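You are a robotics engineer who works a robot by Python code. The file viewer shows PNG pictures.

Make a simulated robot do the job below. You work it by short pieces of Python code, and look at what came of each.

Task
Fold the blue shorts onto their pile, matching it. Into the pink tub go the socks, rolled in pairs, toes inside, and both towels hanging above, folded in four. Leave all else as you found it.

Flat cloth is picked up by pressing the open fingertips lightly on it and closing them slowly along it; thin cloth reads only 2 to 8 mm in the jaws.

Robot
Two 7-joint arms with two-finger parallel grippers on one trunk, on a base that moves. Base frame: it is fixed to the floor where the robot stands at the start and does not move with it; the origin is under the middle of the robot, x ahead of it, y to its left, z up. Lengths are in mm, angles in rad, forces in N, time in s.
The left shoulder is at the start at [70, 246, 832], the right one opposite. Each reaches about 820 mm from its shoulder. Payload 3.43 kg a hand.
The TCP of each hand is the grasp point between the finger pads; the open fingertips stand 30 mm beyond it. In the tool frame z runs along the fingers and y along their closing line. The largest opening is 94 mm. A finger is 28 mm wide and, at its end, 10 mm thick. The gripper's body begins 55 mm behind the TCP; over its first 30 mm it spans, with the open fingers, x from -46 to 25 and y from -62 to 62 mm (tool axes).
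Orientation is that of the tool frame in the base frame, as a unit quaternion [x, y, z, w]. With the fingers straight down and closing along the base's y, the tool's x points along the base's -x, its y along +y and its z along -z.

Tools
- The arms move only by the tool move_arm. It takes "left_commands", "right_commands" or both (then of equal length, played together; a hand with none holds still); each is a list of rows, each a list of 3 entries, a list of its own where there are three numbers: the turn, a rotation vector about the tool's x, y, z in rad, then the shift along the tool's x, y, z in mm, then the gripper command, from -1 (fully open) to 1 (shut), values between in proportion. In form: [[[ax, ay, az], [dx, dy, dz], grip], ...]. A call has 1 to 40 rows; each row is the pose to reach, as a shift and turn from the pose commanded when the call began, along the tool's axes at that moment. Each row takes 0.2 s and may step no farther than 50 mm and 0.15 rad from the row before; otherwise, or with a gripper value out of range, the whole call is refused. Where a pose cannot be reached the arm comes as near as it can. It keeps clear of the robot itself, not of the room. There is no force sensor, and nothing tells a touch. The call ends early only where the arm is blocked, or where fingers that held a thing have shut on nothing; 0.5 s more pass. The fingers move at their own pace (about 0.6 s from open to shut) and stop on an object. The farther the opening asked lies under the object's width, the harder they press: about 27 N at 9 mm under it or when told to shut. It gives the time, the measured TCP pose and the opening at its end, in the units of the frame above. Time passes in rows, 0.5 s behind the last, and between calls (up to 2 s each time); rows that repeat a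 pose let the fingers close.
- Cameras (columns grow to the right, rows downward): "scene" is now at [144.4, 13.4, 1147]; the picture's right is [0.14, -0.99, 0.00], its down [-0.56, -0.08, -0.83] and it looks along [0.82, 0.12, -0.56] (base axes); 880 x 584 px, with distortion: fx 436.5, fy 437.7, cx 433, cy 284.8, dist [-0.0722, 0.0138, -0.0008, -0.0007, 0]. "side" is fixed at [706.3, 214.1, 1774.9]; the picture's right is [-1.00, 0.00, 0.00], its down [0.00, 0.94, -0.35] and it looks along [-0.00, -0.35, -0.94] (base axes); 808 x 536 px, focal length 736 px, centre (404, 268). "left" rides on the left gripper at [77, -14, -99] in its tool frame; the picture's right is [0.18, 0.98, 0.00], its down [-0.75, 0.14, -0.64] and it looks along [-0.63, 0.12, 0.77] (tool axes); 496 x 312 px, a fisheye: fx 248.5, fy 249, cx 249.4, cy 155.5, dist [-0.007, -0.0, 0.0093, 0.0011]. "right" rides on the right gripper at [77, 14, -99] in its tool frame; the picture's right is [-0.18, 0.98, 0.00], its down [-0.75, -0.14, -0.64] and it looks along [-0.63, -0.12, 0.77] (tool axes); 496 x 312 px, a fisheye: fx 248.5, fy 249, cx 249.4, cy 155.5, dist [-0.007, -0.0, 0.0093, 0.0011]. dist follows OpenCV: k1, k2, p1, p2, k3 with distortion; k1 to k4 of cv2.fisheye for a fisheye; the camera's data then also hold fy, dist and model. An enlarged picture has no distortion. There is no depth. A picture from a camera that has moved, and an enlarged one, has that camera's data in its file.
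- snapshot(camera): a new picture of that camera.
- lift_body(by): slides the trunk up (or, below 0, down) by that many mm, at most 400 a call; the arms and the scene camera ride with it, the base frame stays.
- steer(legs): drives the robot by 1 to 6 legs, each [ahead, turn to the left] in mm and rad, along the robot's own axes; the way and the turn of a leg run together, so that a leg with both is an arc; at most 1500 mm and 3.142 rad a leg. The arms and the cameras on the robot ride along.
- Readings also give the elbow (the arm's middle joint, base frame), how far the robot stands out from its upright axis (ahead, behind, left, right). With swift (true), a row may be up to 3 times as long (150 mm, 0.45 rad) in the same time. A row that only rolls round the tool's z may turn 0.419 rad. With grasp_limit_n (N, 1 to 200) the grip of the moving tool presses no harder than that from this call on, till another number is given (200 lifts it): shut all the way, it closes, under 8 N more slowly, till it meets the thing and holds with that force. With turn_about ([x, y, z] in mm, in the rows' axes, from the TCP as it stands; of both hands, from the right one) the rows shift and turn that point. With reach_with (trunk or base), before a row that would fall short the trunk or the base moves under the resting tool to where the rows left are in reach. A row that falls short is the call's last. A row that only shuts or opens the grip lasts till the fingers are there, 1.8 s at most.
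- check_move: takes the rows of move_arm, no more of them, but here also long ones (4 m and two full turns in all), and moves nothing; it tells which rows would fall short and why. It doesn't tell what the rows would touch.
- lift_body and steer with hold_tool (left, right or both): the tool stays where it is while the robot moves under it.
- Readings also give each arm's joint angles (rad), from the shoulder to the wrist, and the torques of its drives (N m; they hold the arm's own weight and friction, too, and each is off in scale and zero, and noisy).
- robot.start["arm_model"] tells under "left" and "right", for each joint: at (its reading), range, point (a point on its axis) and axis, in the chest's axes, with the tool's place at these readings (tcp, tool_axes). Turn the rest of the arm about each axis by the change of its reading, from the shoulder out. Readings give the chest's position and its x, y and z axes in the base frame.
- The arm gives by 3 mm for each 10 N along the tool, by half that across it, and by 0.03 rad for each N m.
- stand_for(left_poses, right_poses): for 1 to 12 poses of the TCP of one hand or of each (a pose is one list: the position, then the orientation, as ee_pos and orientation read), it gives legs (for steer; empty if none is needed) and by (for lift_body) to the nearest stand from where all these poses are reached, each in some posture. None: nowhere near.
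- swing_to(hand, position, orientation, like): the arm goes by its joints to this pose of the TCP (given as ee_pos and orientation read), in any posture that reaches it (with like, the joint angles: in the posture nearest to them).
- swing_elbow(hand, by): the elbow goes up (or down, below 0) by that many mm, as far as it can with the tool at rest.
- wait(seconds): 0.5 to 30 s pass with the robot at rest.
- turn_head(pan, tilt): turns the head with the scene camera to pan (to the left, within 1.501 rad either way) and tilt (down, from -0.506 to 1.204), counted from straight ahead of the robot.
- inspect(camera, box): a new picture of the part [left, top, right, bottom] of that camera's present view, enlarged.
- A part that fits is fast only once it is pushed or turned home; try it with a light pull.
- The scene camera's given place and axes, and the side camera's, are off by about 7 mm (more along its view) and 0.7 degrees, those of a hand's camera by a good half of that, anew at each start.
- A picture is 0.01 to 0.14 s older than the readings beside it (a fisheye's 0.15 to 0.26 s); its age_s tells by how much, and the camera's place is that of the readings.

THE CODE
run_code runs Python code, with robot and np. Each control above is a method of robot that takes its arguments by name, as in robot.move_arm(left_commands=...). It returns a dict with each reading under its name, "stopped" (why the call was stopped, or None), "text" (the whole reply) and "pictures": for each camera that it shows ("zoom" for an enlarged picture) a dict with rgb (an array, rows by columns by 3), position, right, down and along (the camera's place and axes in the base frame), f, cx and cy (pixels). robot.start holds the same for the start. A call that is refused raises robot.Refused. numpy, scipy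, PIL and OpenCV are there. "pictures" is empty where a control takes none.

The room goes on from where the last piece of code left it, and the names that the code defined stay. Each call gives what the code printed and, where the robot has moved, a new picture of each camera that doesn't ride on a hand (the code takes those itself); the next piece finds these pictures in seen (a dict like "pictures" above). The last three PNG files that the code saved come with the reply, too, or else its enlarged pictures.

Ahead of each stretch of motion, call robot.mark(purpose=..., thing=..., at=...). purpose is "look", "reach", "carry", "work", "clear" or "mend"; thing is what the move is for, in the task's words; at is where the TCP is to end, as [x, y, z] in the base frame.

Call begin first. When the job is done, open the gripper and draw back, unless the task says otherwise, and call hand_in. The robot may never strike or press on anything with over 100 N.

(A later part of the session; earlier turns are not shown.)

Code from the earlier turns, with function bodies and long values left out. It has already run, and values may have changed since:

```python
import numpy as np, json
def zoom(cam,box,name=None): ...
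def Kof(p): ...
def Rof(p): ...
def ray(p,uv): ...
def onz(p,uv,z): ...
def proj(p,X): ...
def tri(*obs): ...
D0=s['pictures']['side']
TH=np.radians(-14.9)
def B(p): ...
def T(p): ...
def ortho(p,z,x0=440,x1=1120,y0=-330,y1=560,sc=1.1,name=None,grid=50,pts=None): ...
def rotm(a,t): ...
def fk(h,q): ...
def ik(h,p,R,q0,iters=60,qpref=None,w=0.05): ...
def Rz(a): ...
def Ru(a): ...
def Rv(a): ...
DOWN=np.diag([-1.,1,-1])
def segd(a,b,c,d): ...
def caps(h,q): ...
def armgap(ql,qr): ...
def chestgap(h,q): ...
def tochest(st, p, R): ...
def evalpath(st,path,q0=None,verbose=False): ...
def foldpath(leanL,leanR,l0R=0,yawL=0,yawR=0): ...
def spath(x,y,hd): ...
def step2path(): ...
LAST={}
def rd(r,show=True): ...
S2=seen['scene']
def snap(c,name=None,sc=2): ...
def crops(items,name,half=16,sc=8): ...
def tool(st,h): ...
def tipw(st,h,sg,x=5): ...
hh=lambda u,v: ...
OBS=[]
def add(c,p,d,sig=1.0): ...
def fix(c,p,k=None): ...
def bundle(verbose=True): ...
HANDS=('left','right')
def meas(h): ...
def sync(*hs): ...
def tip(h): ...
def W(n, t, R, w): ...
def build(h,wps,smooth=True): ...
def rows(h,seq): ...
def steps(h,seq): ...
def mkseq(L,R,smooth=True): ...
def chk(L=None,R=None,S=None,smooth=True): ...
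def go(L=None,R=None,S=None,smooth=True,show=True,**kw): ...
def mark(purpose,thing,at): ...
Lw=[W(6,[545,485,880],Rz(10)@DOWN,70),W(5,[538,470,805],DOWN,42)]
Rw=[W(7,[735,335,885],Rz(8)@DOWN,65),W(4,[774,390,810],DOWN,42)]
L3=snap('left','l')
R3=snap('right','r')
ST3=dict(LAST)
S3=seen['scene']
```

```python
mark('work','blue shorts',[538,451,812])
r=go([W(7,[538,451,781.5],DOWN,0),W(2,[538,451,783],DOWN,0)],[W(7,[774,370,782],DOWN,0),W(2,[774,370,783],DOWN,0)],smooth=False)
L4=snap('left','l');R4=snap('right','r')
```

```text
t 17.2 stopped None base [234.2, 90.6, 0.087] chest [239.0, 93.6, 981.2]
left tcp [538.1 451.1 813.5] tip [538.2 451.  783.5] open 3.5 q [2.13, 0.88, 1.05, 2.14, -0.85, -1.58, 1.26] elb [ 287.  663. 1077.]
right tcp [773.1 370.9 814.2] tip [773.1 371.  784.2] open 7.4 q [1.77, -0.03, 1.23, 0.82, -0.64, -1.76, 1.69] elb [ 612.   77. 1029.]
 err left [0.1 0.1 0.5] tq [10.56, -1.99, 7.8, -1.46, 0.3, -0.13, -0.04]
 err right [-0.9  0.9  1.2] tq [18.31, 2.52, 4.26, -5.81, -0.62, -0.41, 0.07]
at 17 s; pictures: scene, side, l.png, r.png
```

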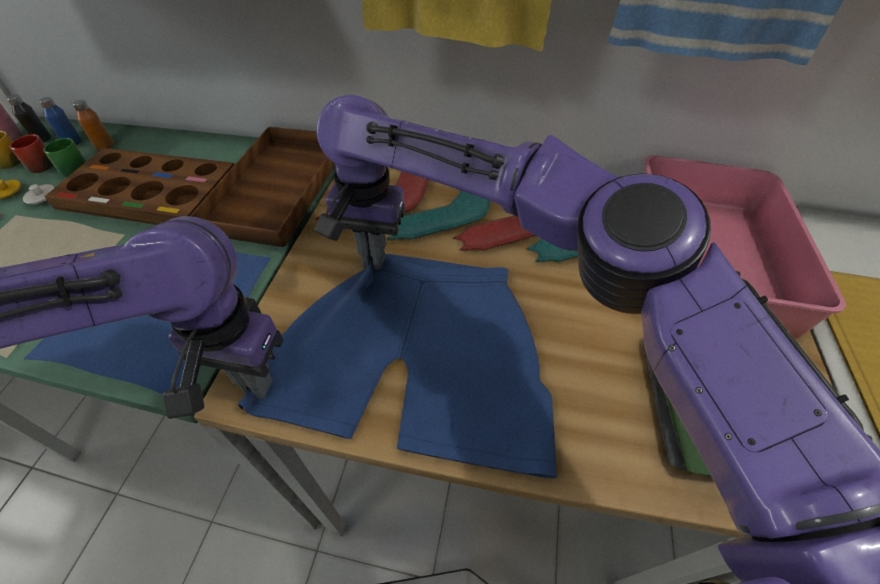

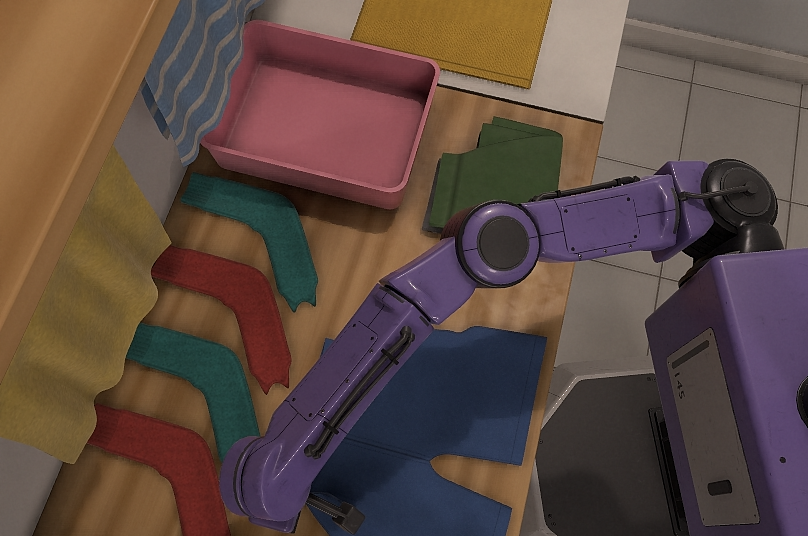

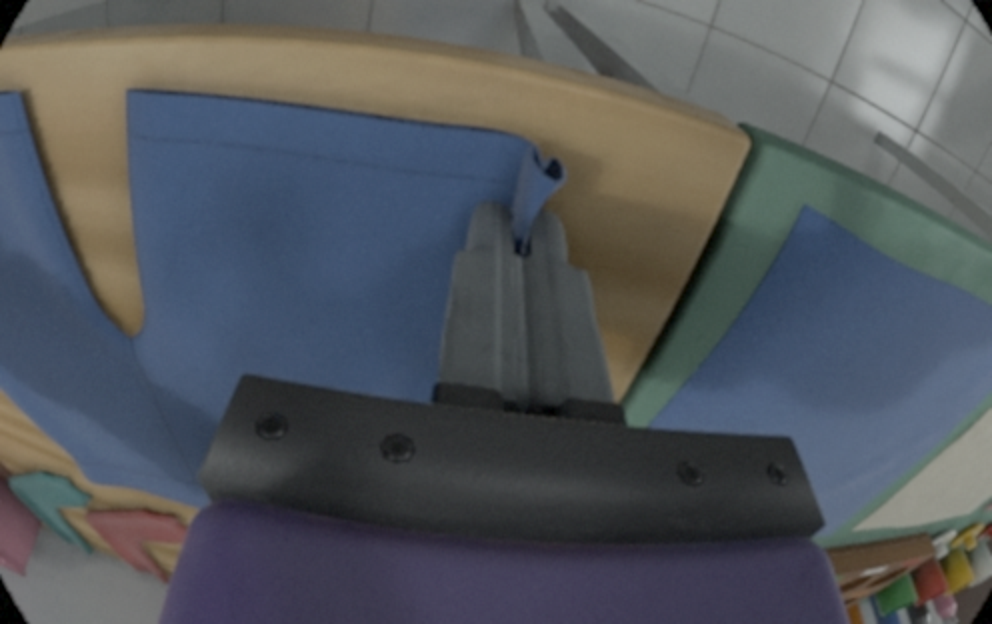

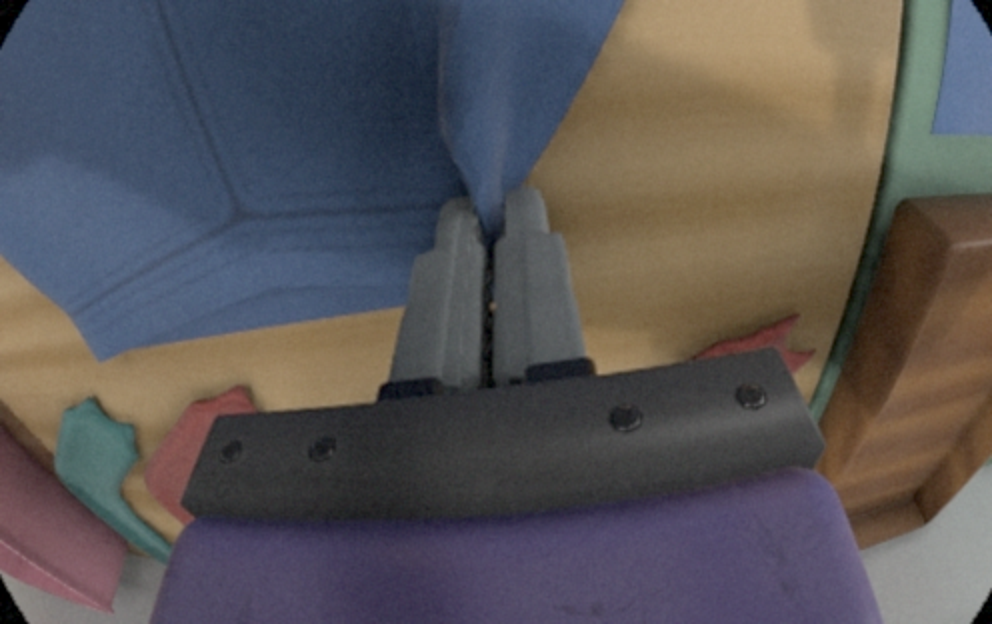

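```python
def arc(u,r,a,lean,c=290,k=0.82,z0=784,zend=14):
    t=np.radians(a);return [u,c+r*np.cos(t),z0+k*r*np.sin(t)*(0.75+0.25*np.sin(t))+zend*a/180],Ru(lean)@DOWN
for ln in (0,10,20,30):
    Lw=[W(2,*arc(538,161,a,ln*a/180),0) for a in range(30,181,30)]
    Rw=[W(2,*arc(774,81,a,45*a/180),0) for a in range(30,181,30)]
    print(ln);chk(Lw,Rw)
qn={h:np.array(LAST[h+'_joint angles']) for h in HANDS}
def stand():
    c=T(LAST['chest position']);a=np.array(LAST['chest axes'])[0];return (c[0],c[1],np.degrees(np.arctan2(a[1],a[0])-TH),c[2])
print(stand())
def P2(t,R): return (np.array(t,float)-30*R[:,2],R)
for hd in (10,5,0,-5,-10):
    st=list(stand());st[2]=hd
    print(hd,evalpath(st,[{'left':P2(*arc(538,161,a,40*a/180)),'right':P2(*arc(774,81,a,45*a/180))} for a in (120,150,180)],qn))
```

```text
0
{'left': (12, (np.float64(42.5), 0)), 'right': (12, (np.float64(23.2), 0.065))}
every row is in reach
10
{'left': (12, (np.float64(42.9), 0.015)), 'right': (12, (np.float64(23.2), 0.065))}
every row is in reach
20
{'left': (12, (np.float64(43.3), 0.029)), 'right': (12, (np.float64(23.2), 0.065))}
every row is in reach
30
{'left': (12, (np.float64(43.7), 0.044)), 'right': (12, (np.float64(23.2), 0.065))}
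left hand would fall short: row 12 (row 12: the arm would meet the robot's body; short by 30.0 mm and 0.052 rad; no clear posture reaches the last pose from here; with reach_with the robot looks for a place from which the rows are in reach)
(np.float64(206.89625351851814), np.float64(151.90753858844883), np.float64(20.109471662541672), np.float64(981.2))
10 (np.float64(5.5), 47, 35, np.float64(0.03))
5 (np.float64(0.1), 36, 44, np.float64(0.03))
0 (np.float64(0.0), 24, 55, np.float64(0.03))
-5 (np.float64(0.0), 11, 64, np.float64(0.1))
-10 (np.float64(0.0), -5, 73, np.float64(0.18))
at 17 s; pictures: scene, side
```

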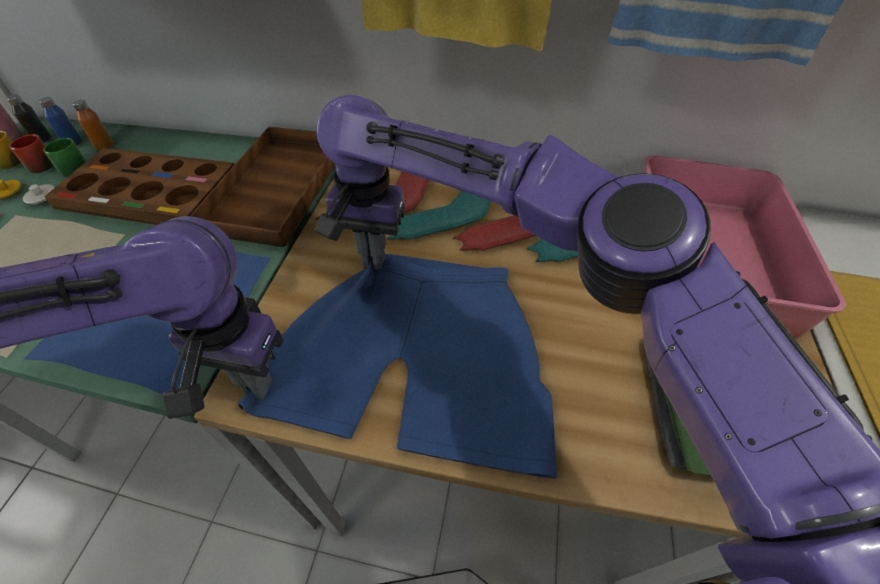

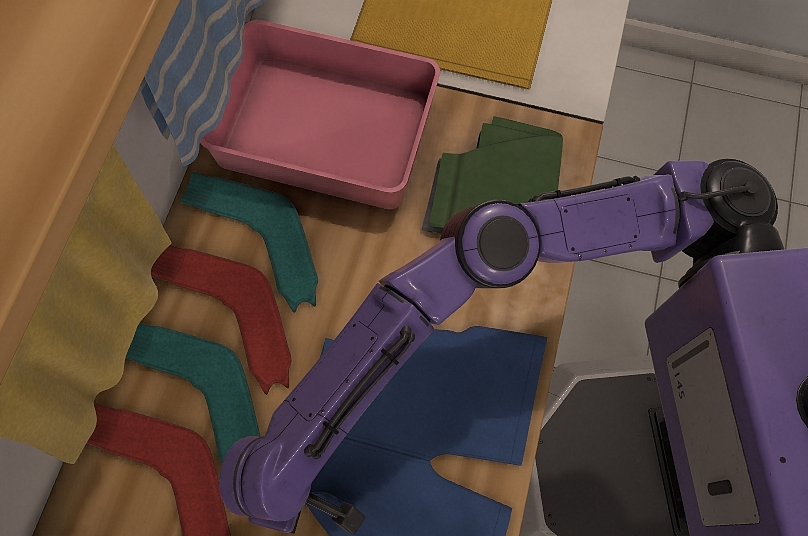

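```python
AS=[20,40,60,80,100,120,140,155]
Lw=[W(2,*arc(538,161,a,20*a/180),0) for a in AS]
Rw=[W(2,*arc(774,81,a,45*a/180),0) for a in AS]
mark('work','blue shorts',[538,135,850])
r=go(Lw,Rw)
L4=snap('left','l');R4=snap('right','r')
```

```text
t 21.3 stopped None base [234.2, 90.6, 0.087] chest [239.6, 93.5, 982.8]
left tcp [538.6 134.8 873. ] tip [538.7 143.6 844.3] open 3.5 q [2.3, -0.28, 1.32, 1.57, -0.35, -1.79, 1.84] elb [ 420.  376. 1157.]
right tcp [773.9 197.8 843.7] tip [773.6 216.5 820.3] open 7.2 q [1.68, 1.01, 1.46, 1.79, -0.87, -1.11, 1.31] elb [ 604. -210. 1000.]
 err left [ 0.6 -0.4  0.5] tq [7.65, 6.21, 7.04, -4.83, 0.41, 0.23, -0.05]
 err right [-0.1  0.   0.2] tq [14.61, 0.85, 9.56, -3.1, -0.04, 0.78, 0.05]
at 21 s; pictures: scene, side, l.png, r.png
```

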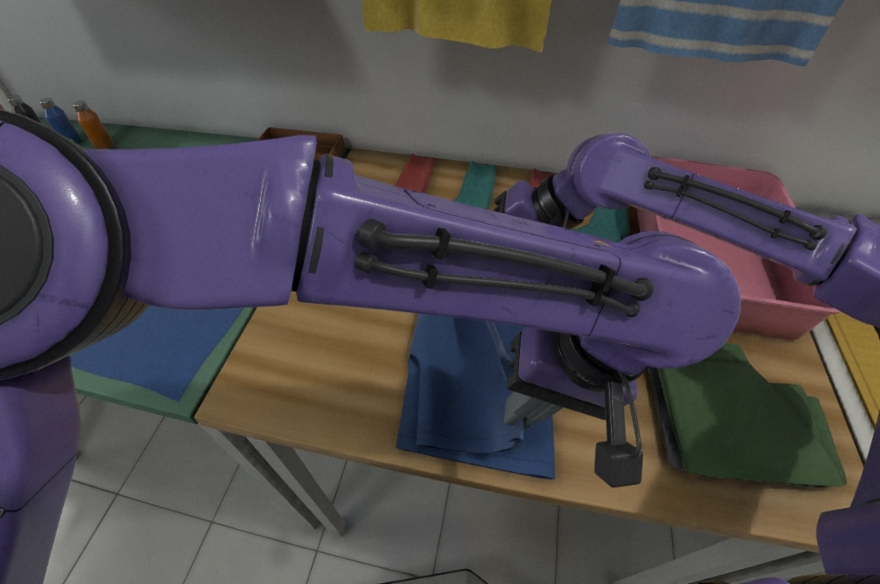

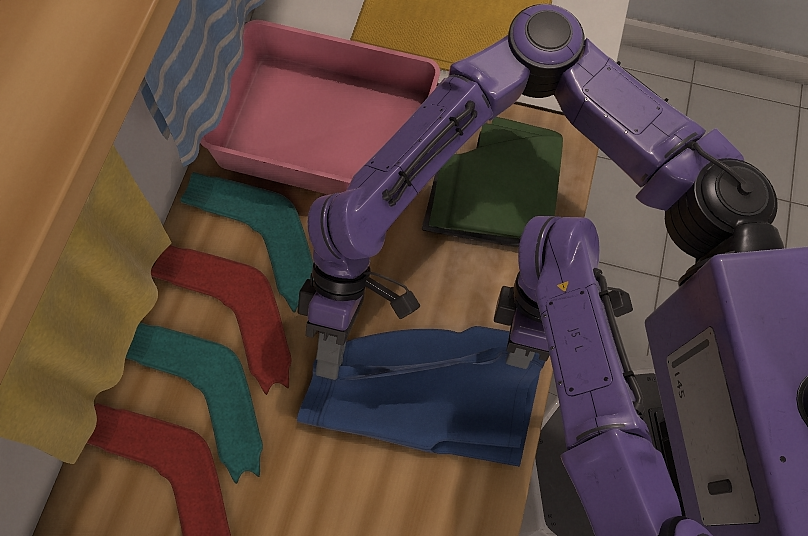

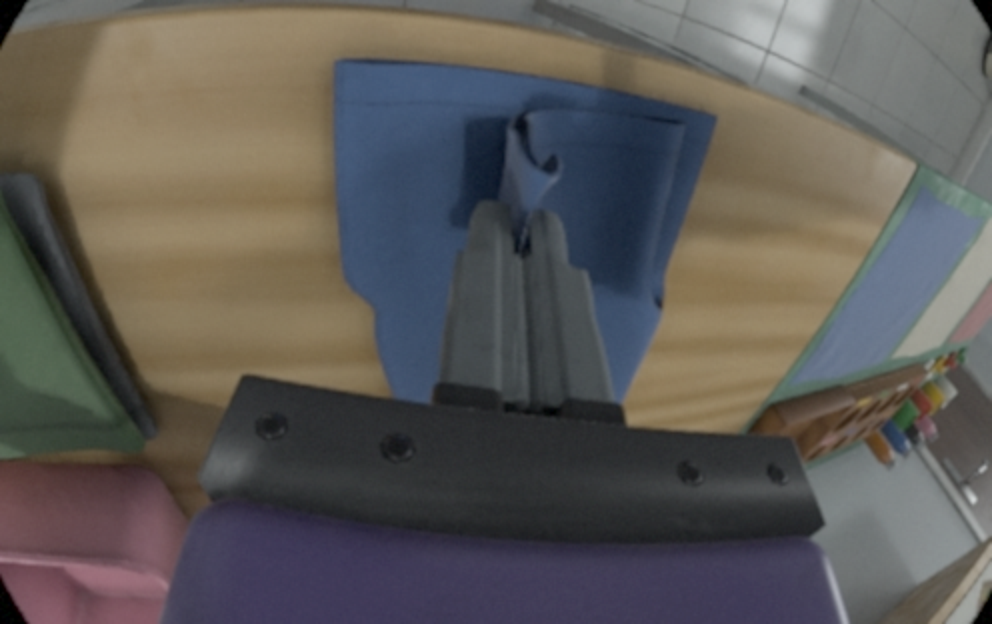

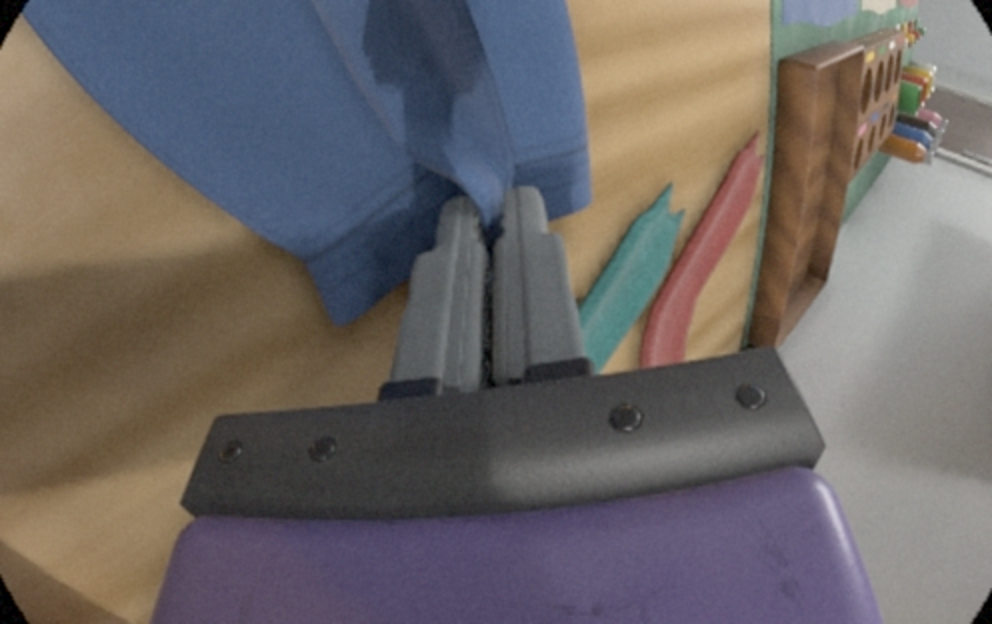

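```python
zoom('side',[280,310,570,480],'z1')
ortho(fix('side',seen['side']),790,x0=470,x1=850,y0=40,y1=340,sc=2,name='o2')
zoom('scene',[380,300,600,490],'z2')
```

```text
at 21 s; pictures: z1.png, o2.png, z2.png
```

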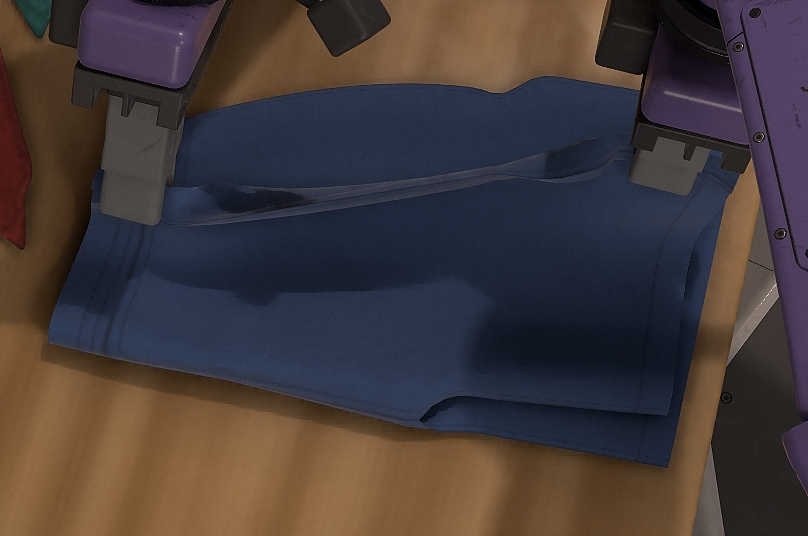

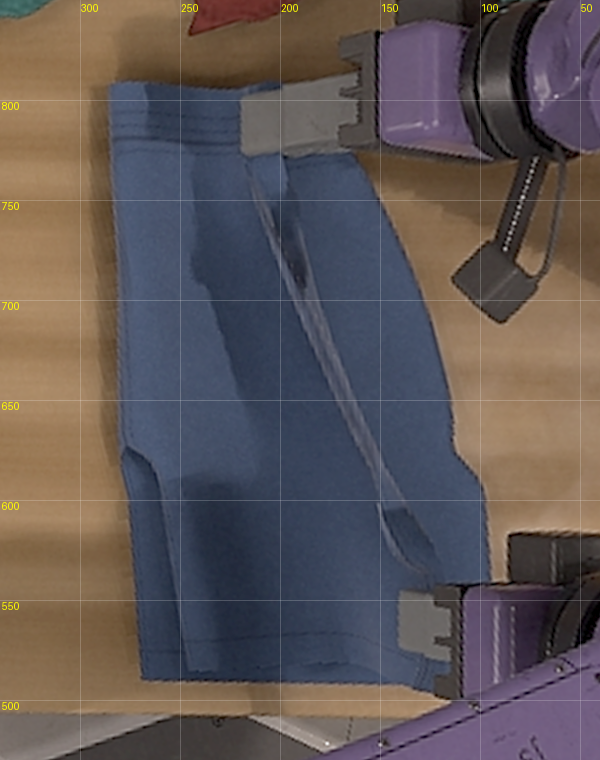

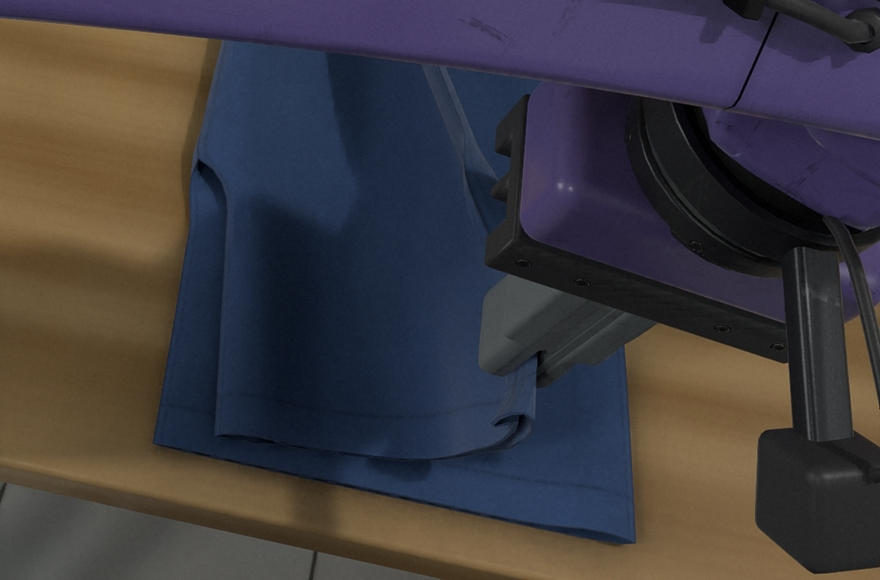

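```python
mark('work','blue shorts',[537,130,830])
r=go([W(2,[537,158,832],Ru(19)@DOWN,0),W(2,[537,148,812],Ru(20)@DOWN,0),W(2,[537,141,801],Ru(21)@DOWN,0)],
     [W(2,[774,226,815],Ru(42)@DOWN,0),W(2,[774,224,806],Ru(45)@DOWN,0),W(2,[774,220,801],Ru(45)@DOWN,0)])
L4=snap('left','l');zoom('side',[280,310,570,480],'z1')
ortho(fix('side',snap('side')),790,x0=470,x1=850,y0=40,y1=340,sc=2,name='o2')
```

```text
t 23.5 stopped None base [234.2, 90.6, 0.087] chest [239.4, 93.0, 981.4]
left tcp [538.3 130.  829.3] tip [538.5 140.7 801.3] open 3.5 q [1.97, -0.32, 1.41, 1.54, -0.53, -2.07, 2.13] elb [ 460.  381. 1080.]
right tcp [773.7 199.  822.3] tip [773.6 220.3 801.1] open 7.2 q [1.59, 1.05, 1.48, 1.81, -0.87, -0.96, 1.16] elb [ 598. -220.  982.]
 err left [ 1.3 -0.3  0.3] tq [8.35, 2.92, 8.34, -2.62, 0.44, 0.34, -0.03]
 err right [-0.3  0.3  0.1] tq [14.48, 0.83, 9.43, -2.48, 0.04, 0.92, 0.06]
at 24 s; pictures: scene, side, l.png, z1.png, o2.png
```

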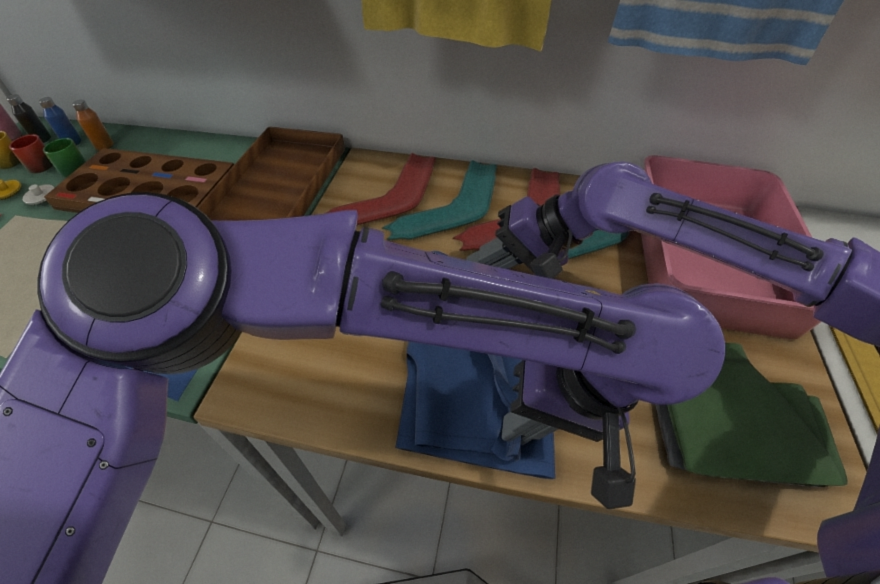

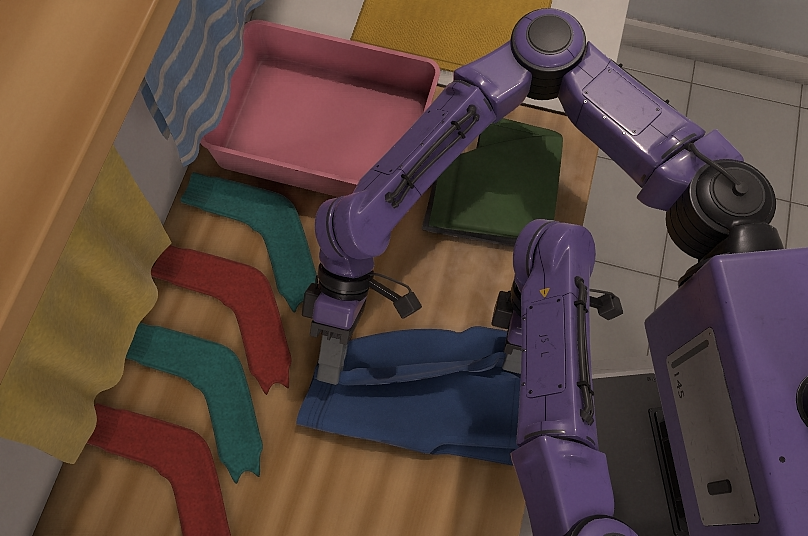

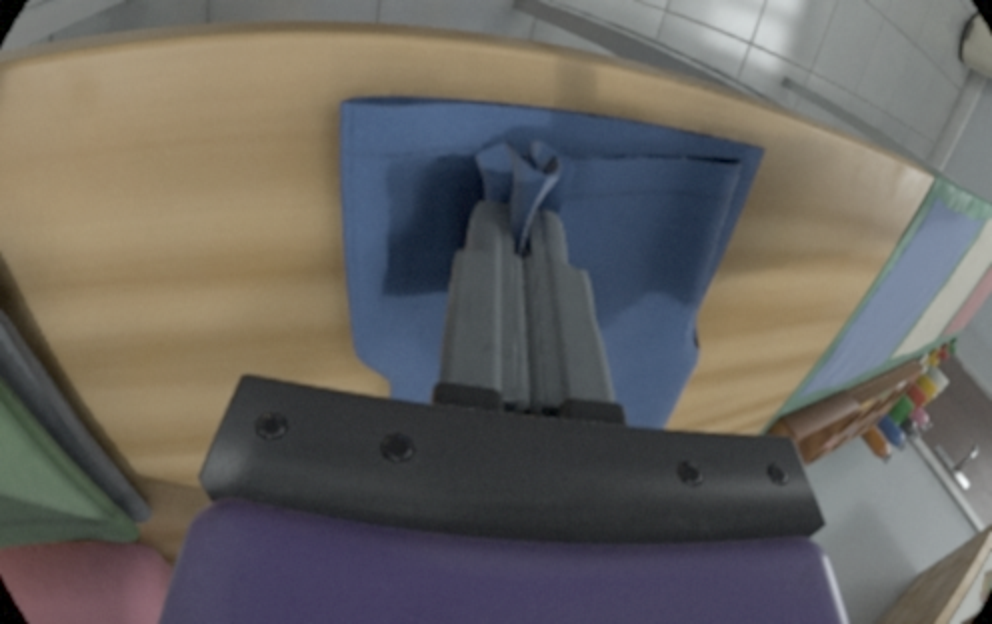

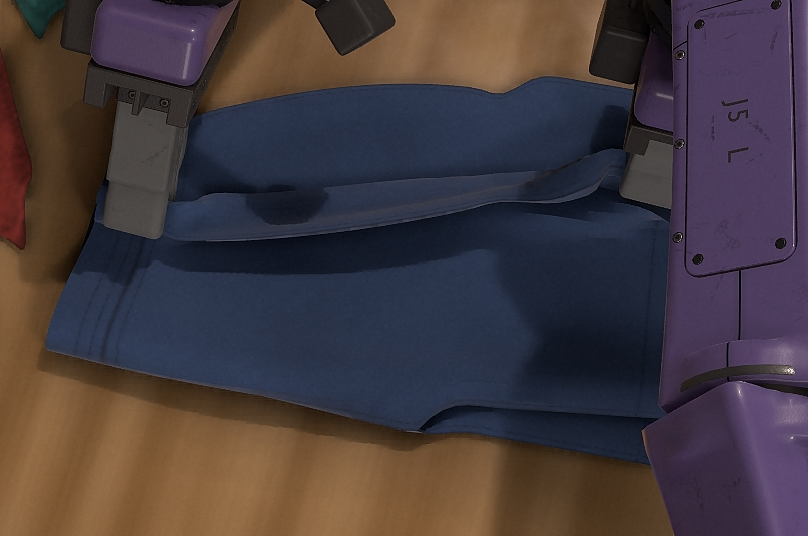

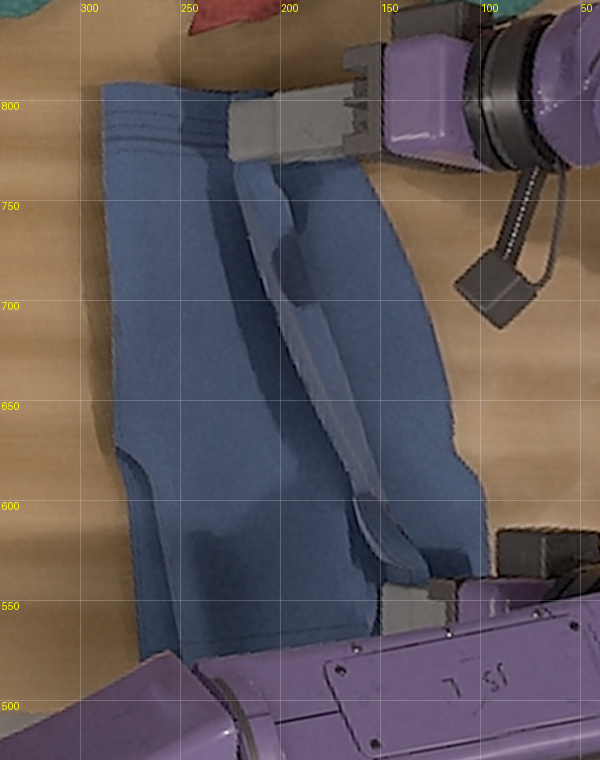

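```python
Lw=[W(2,[536,126,803],Ru(17)@DOWN,0),W(2,[536,116,803],Ru(14)@DOWN,18),W(4,[538,72,806],Ru(2)@DOWN,22),W(2,[545,66,835],Ru(0)@DOWN,30)]
Rw=[W(2,[774,214,803],Ru(45)@DOWN,0),W(2,[774,207,807],Ru(43)@DOWN,20),W(4,[774,155,810],Ru(30)@DOWN,22),W(2,[770,140,840],Ru(25)@DOWN,30)]
r=chk(Lw,Rw)
if 'every row' in r['text']:
    mark('clear','blue shorts',[545,66,865])
    r=go(Lw,Rw)
    zoom('side',[280,310,570,480],'z1')
    ortho(fix('side',snap('side')),790,x0=470,x1=850,y0=40,y1=340,sc=2,name='o2')
```

```text
{'left': (10, (np.float64(19.4), 0.052)), 'right': (10, (np.float64(21.0), 0.057))}
every row is in reach
t 26.6 stopped None base [234.2, 90.6, 0.087] chest [239.4, 93.3, 982.4]
left tcp [545.7  66.6 865.3] tip [545.9  66.6 835.3] open 30.2 q [1.83, -0.28, 1.61, 1.5, -0.72, -1.89, 2.04] elb [ 470.  394. 1053.]
right tcp [770.7 127.2 867.2] tip [770.7 139.9 840. ] open 29.9 q [1.82, 1.1, 1.43, 1.83, -0.8, -1.47, 1.47] elb [ 586. -233. 1018.]
 err left [0.7 0.6 0.3] tq [9.35, 2.81, 9.37, -1.8, -0.07, 0.1, 0.02]
 err right [ 0.7 -0.2  0. ] tq [13.21, -1.42, 8.86, -2.94, 0.13, 0.4, 0.07]
at 27 s; pictures: scene, side, z1.png, o2.png
```

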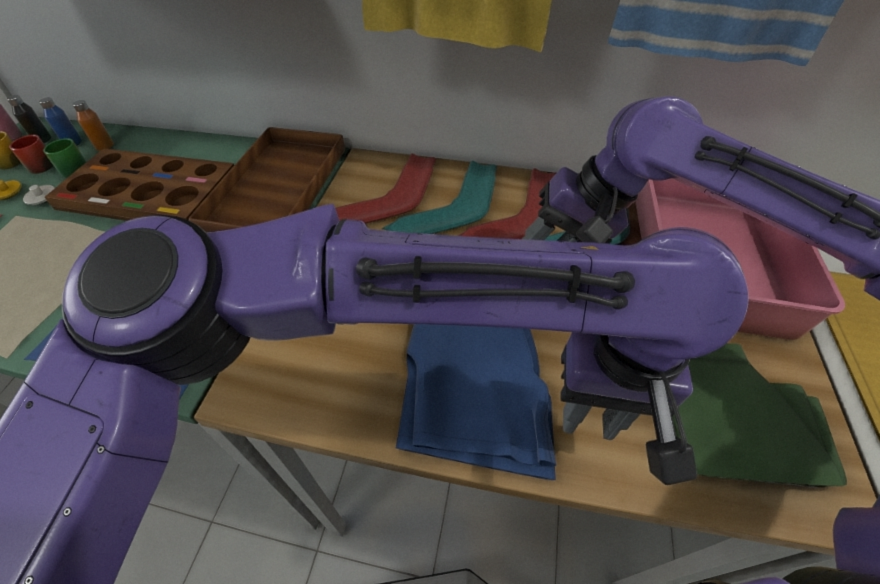

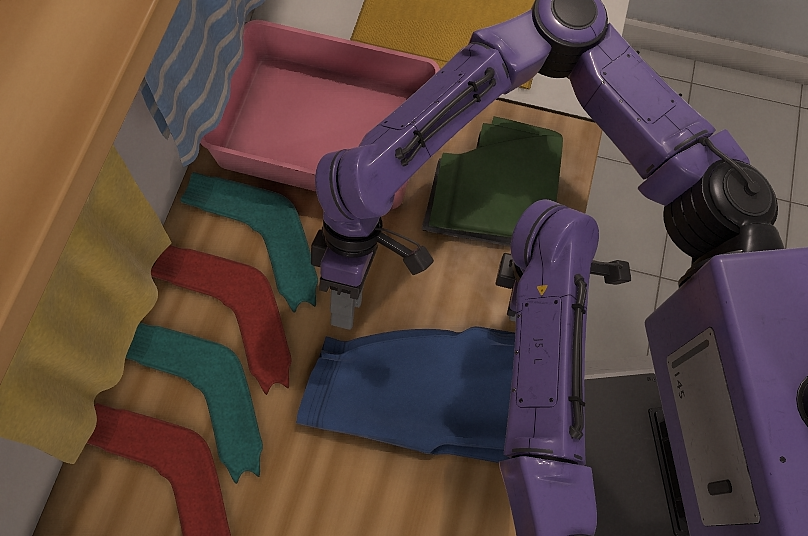

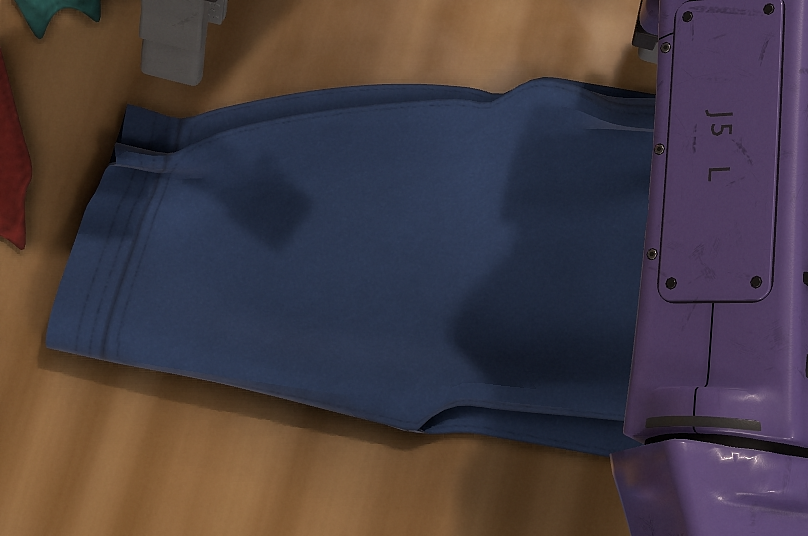

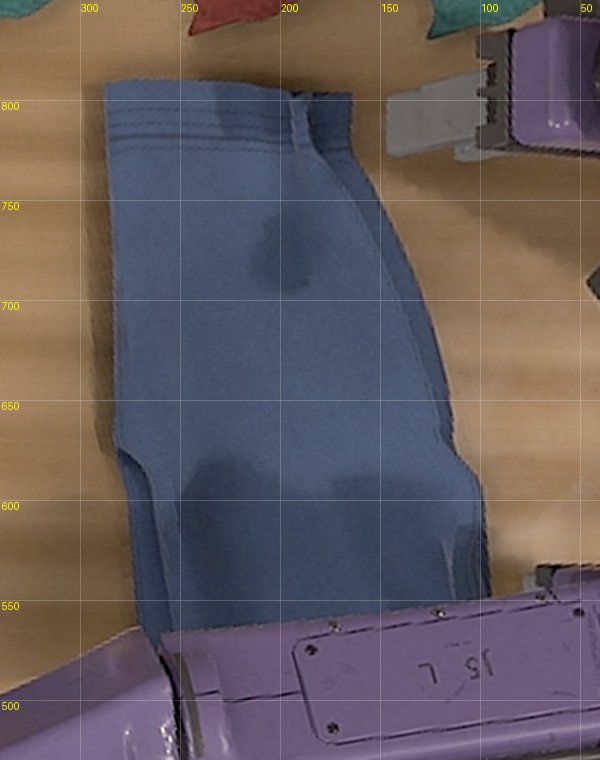

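```python
zoom('scene',[380,320,600,490],'z2');snap('left','l');snap('right','r')
qn={h:np.array(LAST[h+'_joint angles']) for h in HANDS}
def step2path(lean=15):
    path=[]
    for (u,dv,z) in ((625,0,785),(625,0,970),(690,-315,975),(545,-320,815)):
        RL=Ru(-lean)@Rz(-90)@DOWN;RR=Ru(lean)@Rz(90)@DOWN
        path.append({'left':P2([u,250+dv,z],RL),'right':P2([u,130+dv,z],RR)})
    return path
for hd in (0,-5,-10,-15,-20):
    st=list(stand());st[2]=hd;print(hd,evalpath(st,step2path(),qn),evalpath(st,step2path(8),qn))
```

```text
0 (np.float64(4.5), 75, 82, np.float64(0.03)) (np.float64(53.8), 49, 76, np.float64(0.03))
-5 (np.float64(0.2), 75, 121, np.float64(0.16)) (np.float64(0.5), 49, 81, np.float64(0.03))
-10 (np.float64(0.3), 75, 144, np.float64(0.23)) (np.float64(0.3), 49, 126, np.float64(0.21))
-15 (np.float64(0.4), 75, 151, np.float64(0.15)) (np.float64(0.1), 49, 149, np.float64(0.17))
-20 (np.float64(0.2), 75, 150, np.float64(0.07)) (np.float64(0.1), 49, 138, np.float64(0.1))
at 27 s; pictures: z2.png, l.png, r.png
```

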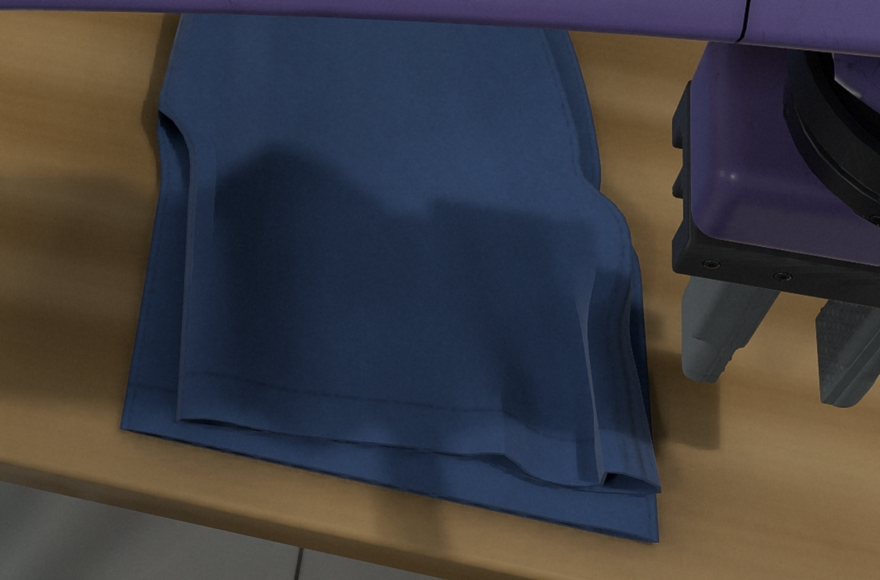

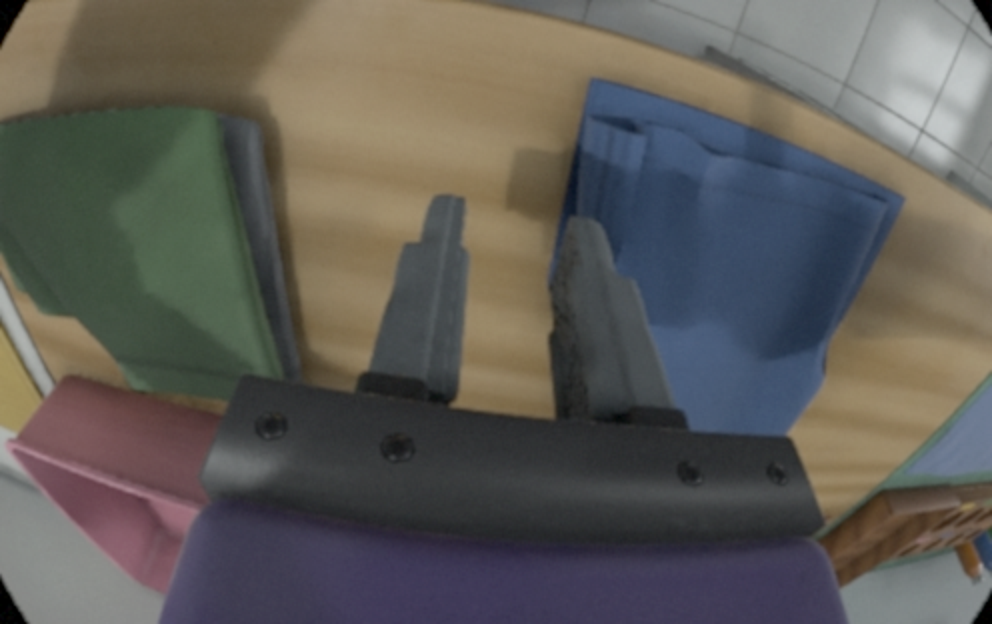

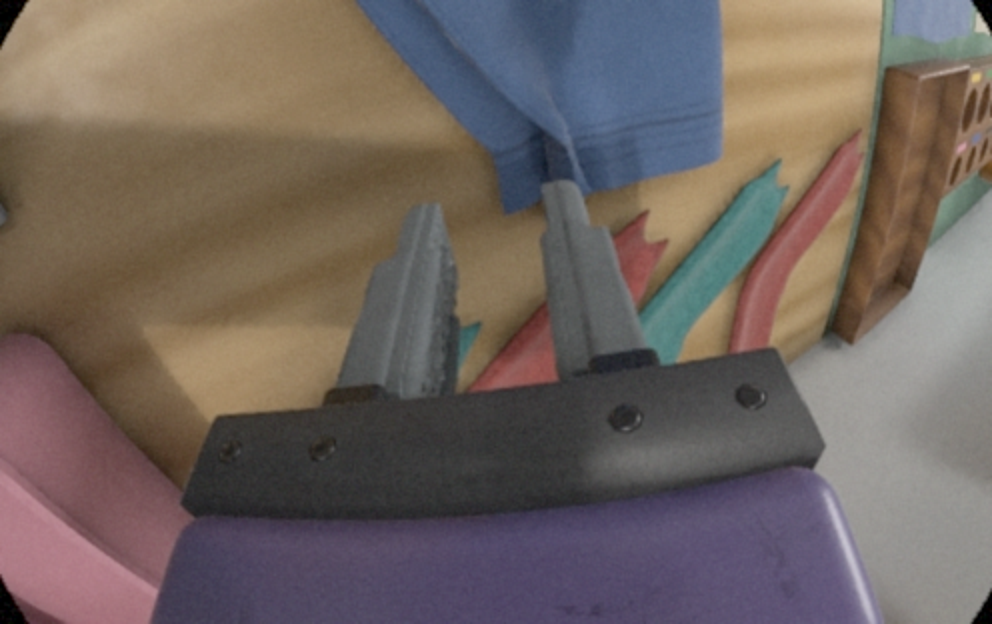

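```python
def RLp(back,yaw=0,lean=10): return Rz(yaw)@Rv(-back)@Ru(-lean)@Rz(-90)@DOWN
def RRp(back,yaw=0,lean=10): return Rz(yaw)@Rv(-back)@Ru(lean)@Rz(90)@DOWN
print(RLp(30)[:,2],RRp(30)[:,2])
def laypath(back):
    return [{'left':P2([u,-70,z],RLp(b,4)),'right':P2([u+8,-180,z],RRp(b,4))} for u,z,b in ((690,985,0),(620,900,back/2),(550,820,back),(515,825,back))]
for du in (0,-60):
  for hd in (-10,-20,-30,-40):
    st=list(stand());st[2]=hd;st[0]+=du
    print(du,hd,*[[float(x) for x in evalpath(st,laypath(b),qn)] for b in (20,35,45)])
Lw=[W(5,[590,200,860],RLp(0,45,5),45),W(6,[630,250,815],RLp(0),58)]
Rw=[W(5,[710,120,860],Ru(18)@Rz(45)@DOWN,45),W(6,[630,140,815],RRp(0),58)]
r=chk(Lw,Rw)
```

```text
[ 0.5 -0.2 -0.9] [ 0.5  0.2 -0.9]
0 -10 [8.9, 49.0, 64.0, 0.03] [60.1, 49.0, 17.0, 0.03] [86.4, 30.0, -11.0, 0.03]
0 -20 [0.3, 49.0, 69.0, 0.14] [16.9, 49.0, 41.0, 0.03] [45.7, 49.0, 14.0, 0.03]
0 -30 [0.2, 49.0, 81.0, 0.3] [0.2, 49.0, 58.0, 0.13] [0.2, 49.0, 34.0, 0.04]
0 -40 [286.6, 51.0, 84.0, 0.03] [353.5, 7.0, 67.0, 0.03] [394.1, 2.0, 46.0, 0.03]
-60 -10 [11.1, 49.0, 87.0, 0.03] [11.1, 49.0, 61.0, 0.03] [30.1, 49.0, 41.0, 0.03]
-60 -20 [0.3, 49.0, 121.0, 0.32] [0.3, 49.0, 91.0, 0.17] [0.4, 49.0, 71.0, 0.08]
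-60 -30 [297.6, -11.0, 105.0, 0.03] [363.0, -21.0, 102.0, 0.03] [405.2, -18.0, 86.0, 0.03]
-60 -40 [91.6, 40.0, 123.0, 0.19] [91.6, 40.0, 105.0, 0.19] [91.6, 40.0, 92.0, 0.19]
{'left': (11, (np.float64(37.1), 0.158)), 'right': (11, (np.float64(20.4), 0.159))}
every row is in reach
at 27 s; pictures: scene, side
```

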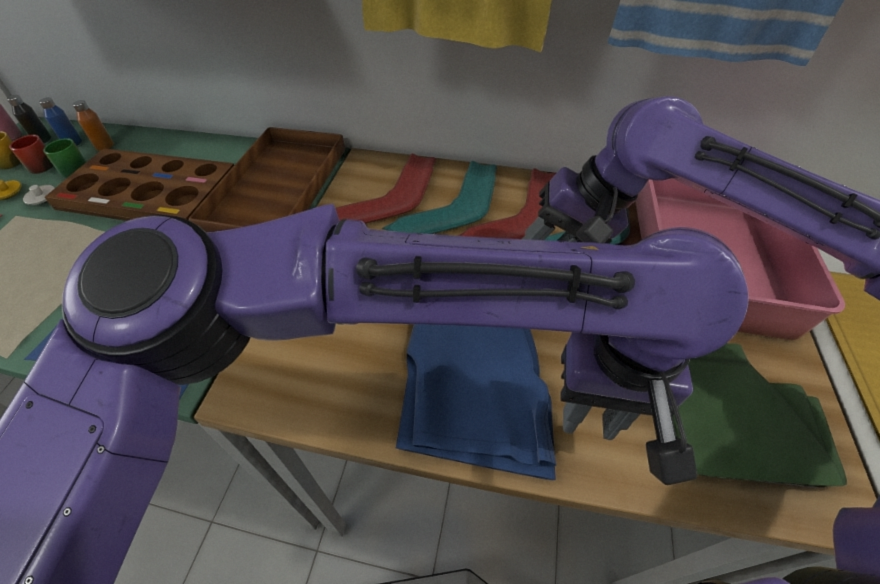

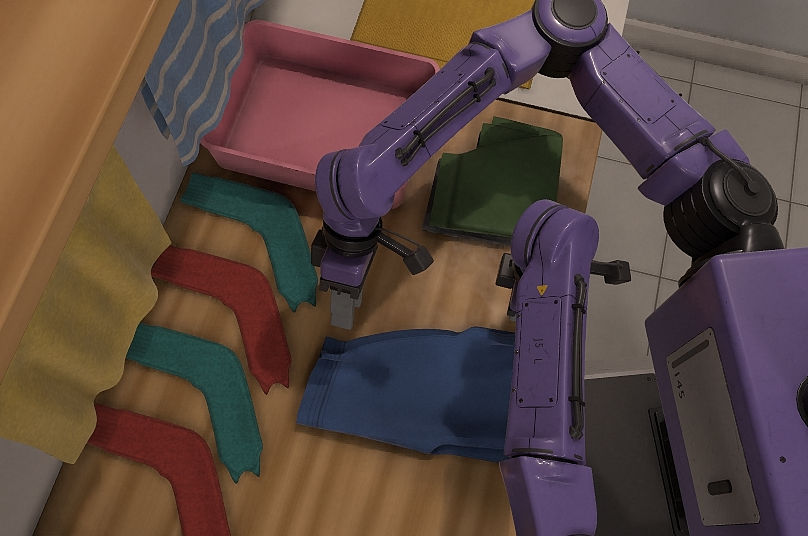

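```python
Lw=[W(6,[590,205,860],RLp(0,45,5),45),W(6,[630,250,812],RLp(0),58),W(3,[630,249,784],RLp(0),58)]
Rw=[W(6,[715,120,860],Ru(18)@Rz(45)@DOWN,45),W(6,[630,140,812],RRp(0),58),W(3,[630,141,784],RRp(0),58)]
mark('reach','blue shorts',[630,254,814])
r=go(Lw,Rw)
snap('left','l');snap('right','r');zoom('side',[280,310,570,480],'z1')
```

```text
t 30.6 stopped None base [234.2, 90.6, 0.087] chest [238.7, 93.4, 982.6]
left tcp [630.2 254.8 815.7] tip [630.3 249.5 786.2] open 58.0 q [1.19, 0.21, 2.02, 1.7, -1.0, -2.27, 0.26] elb [432. 534. 887.]
right tcp [629.8 135.9 815.9] tip [629.8 141.1 786.3] open 57.6 q [1.7, 1.09, 1.5, 2.28, -0.98, -1.67, 0.47] elb [ 590. -230. 1002.]
 err left [0.2 0.6 2.2] tq [11.03, -1.72, 6.79, 2.21, 0.04, 0.24, -0.01]
 err right [-0.2  0.1  2.4] tq [9.9, -0.14, 5.93, -2.04, 0.01, 0.01, 0.04]
at 31 s; pictures: scene, side, l.png, r.png, z1.png
```

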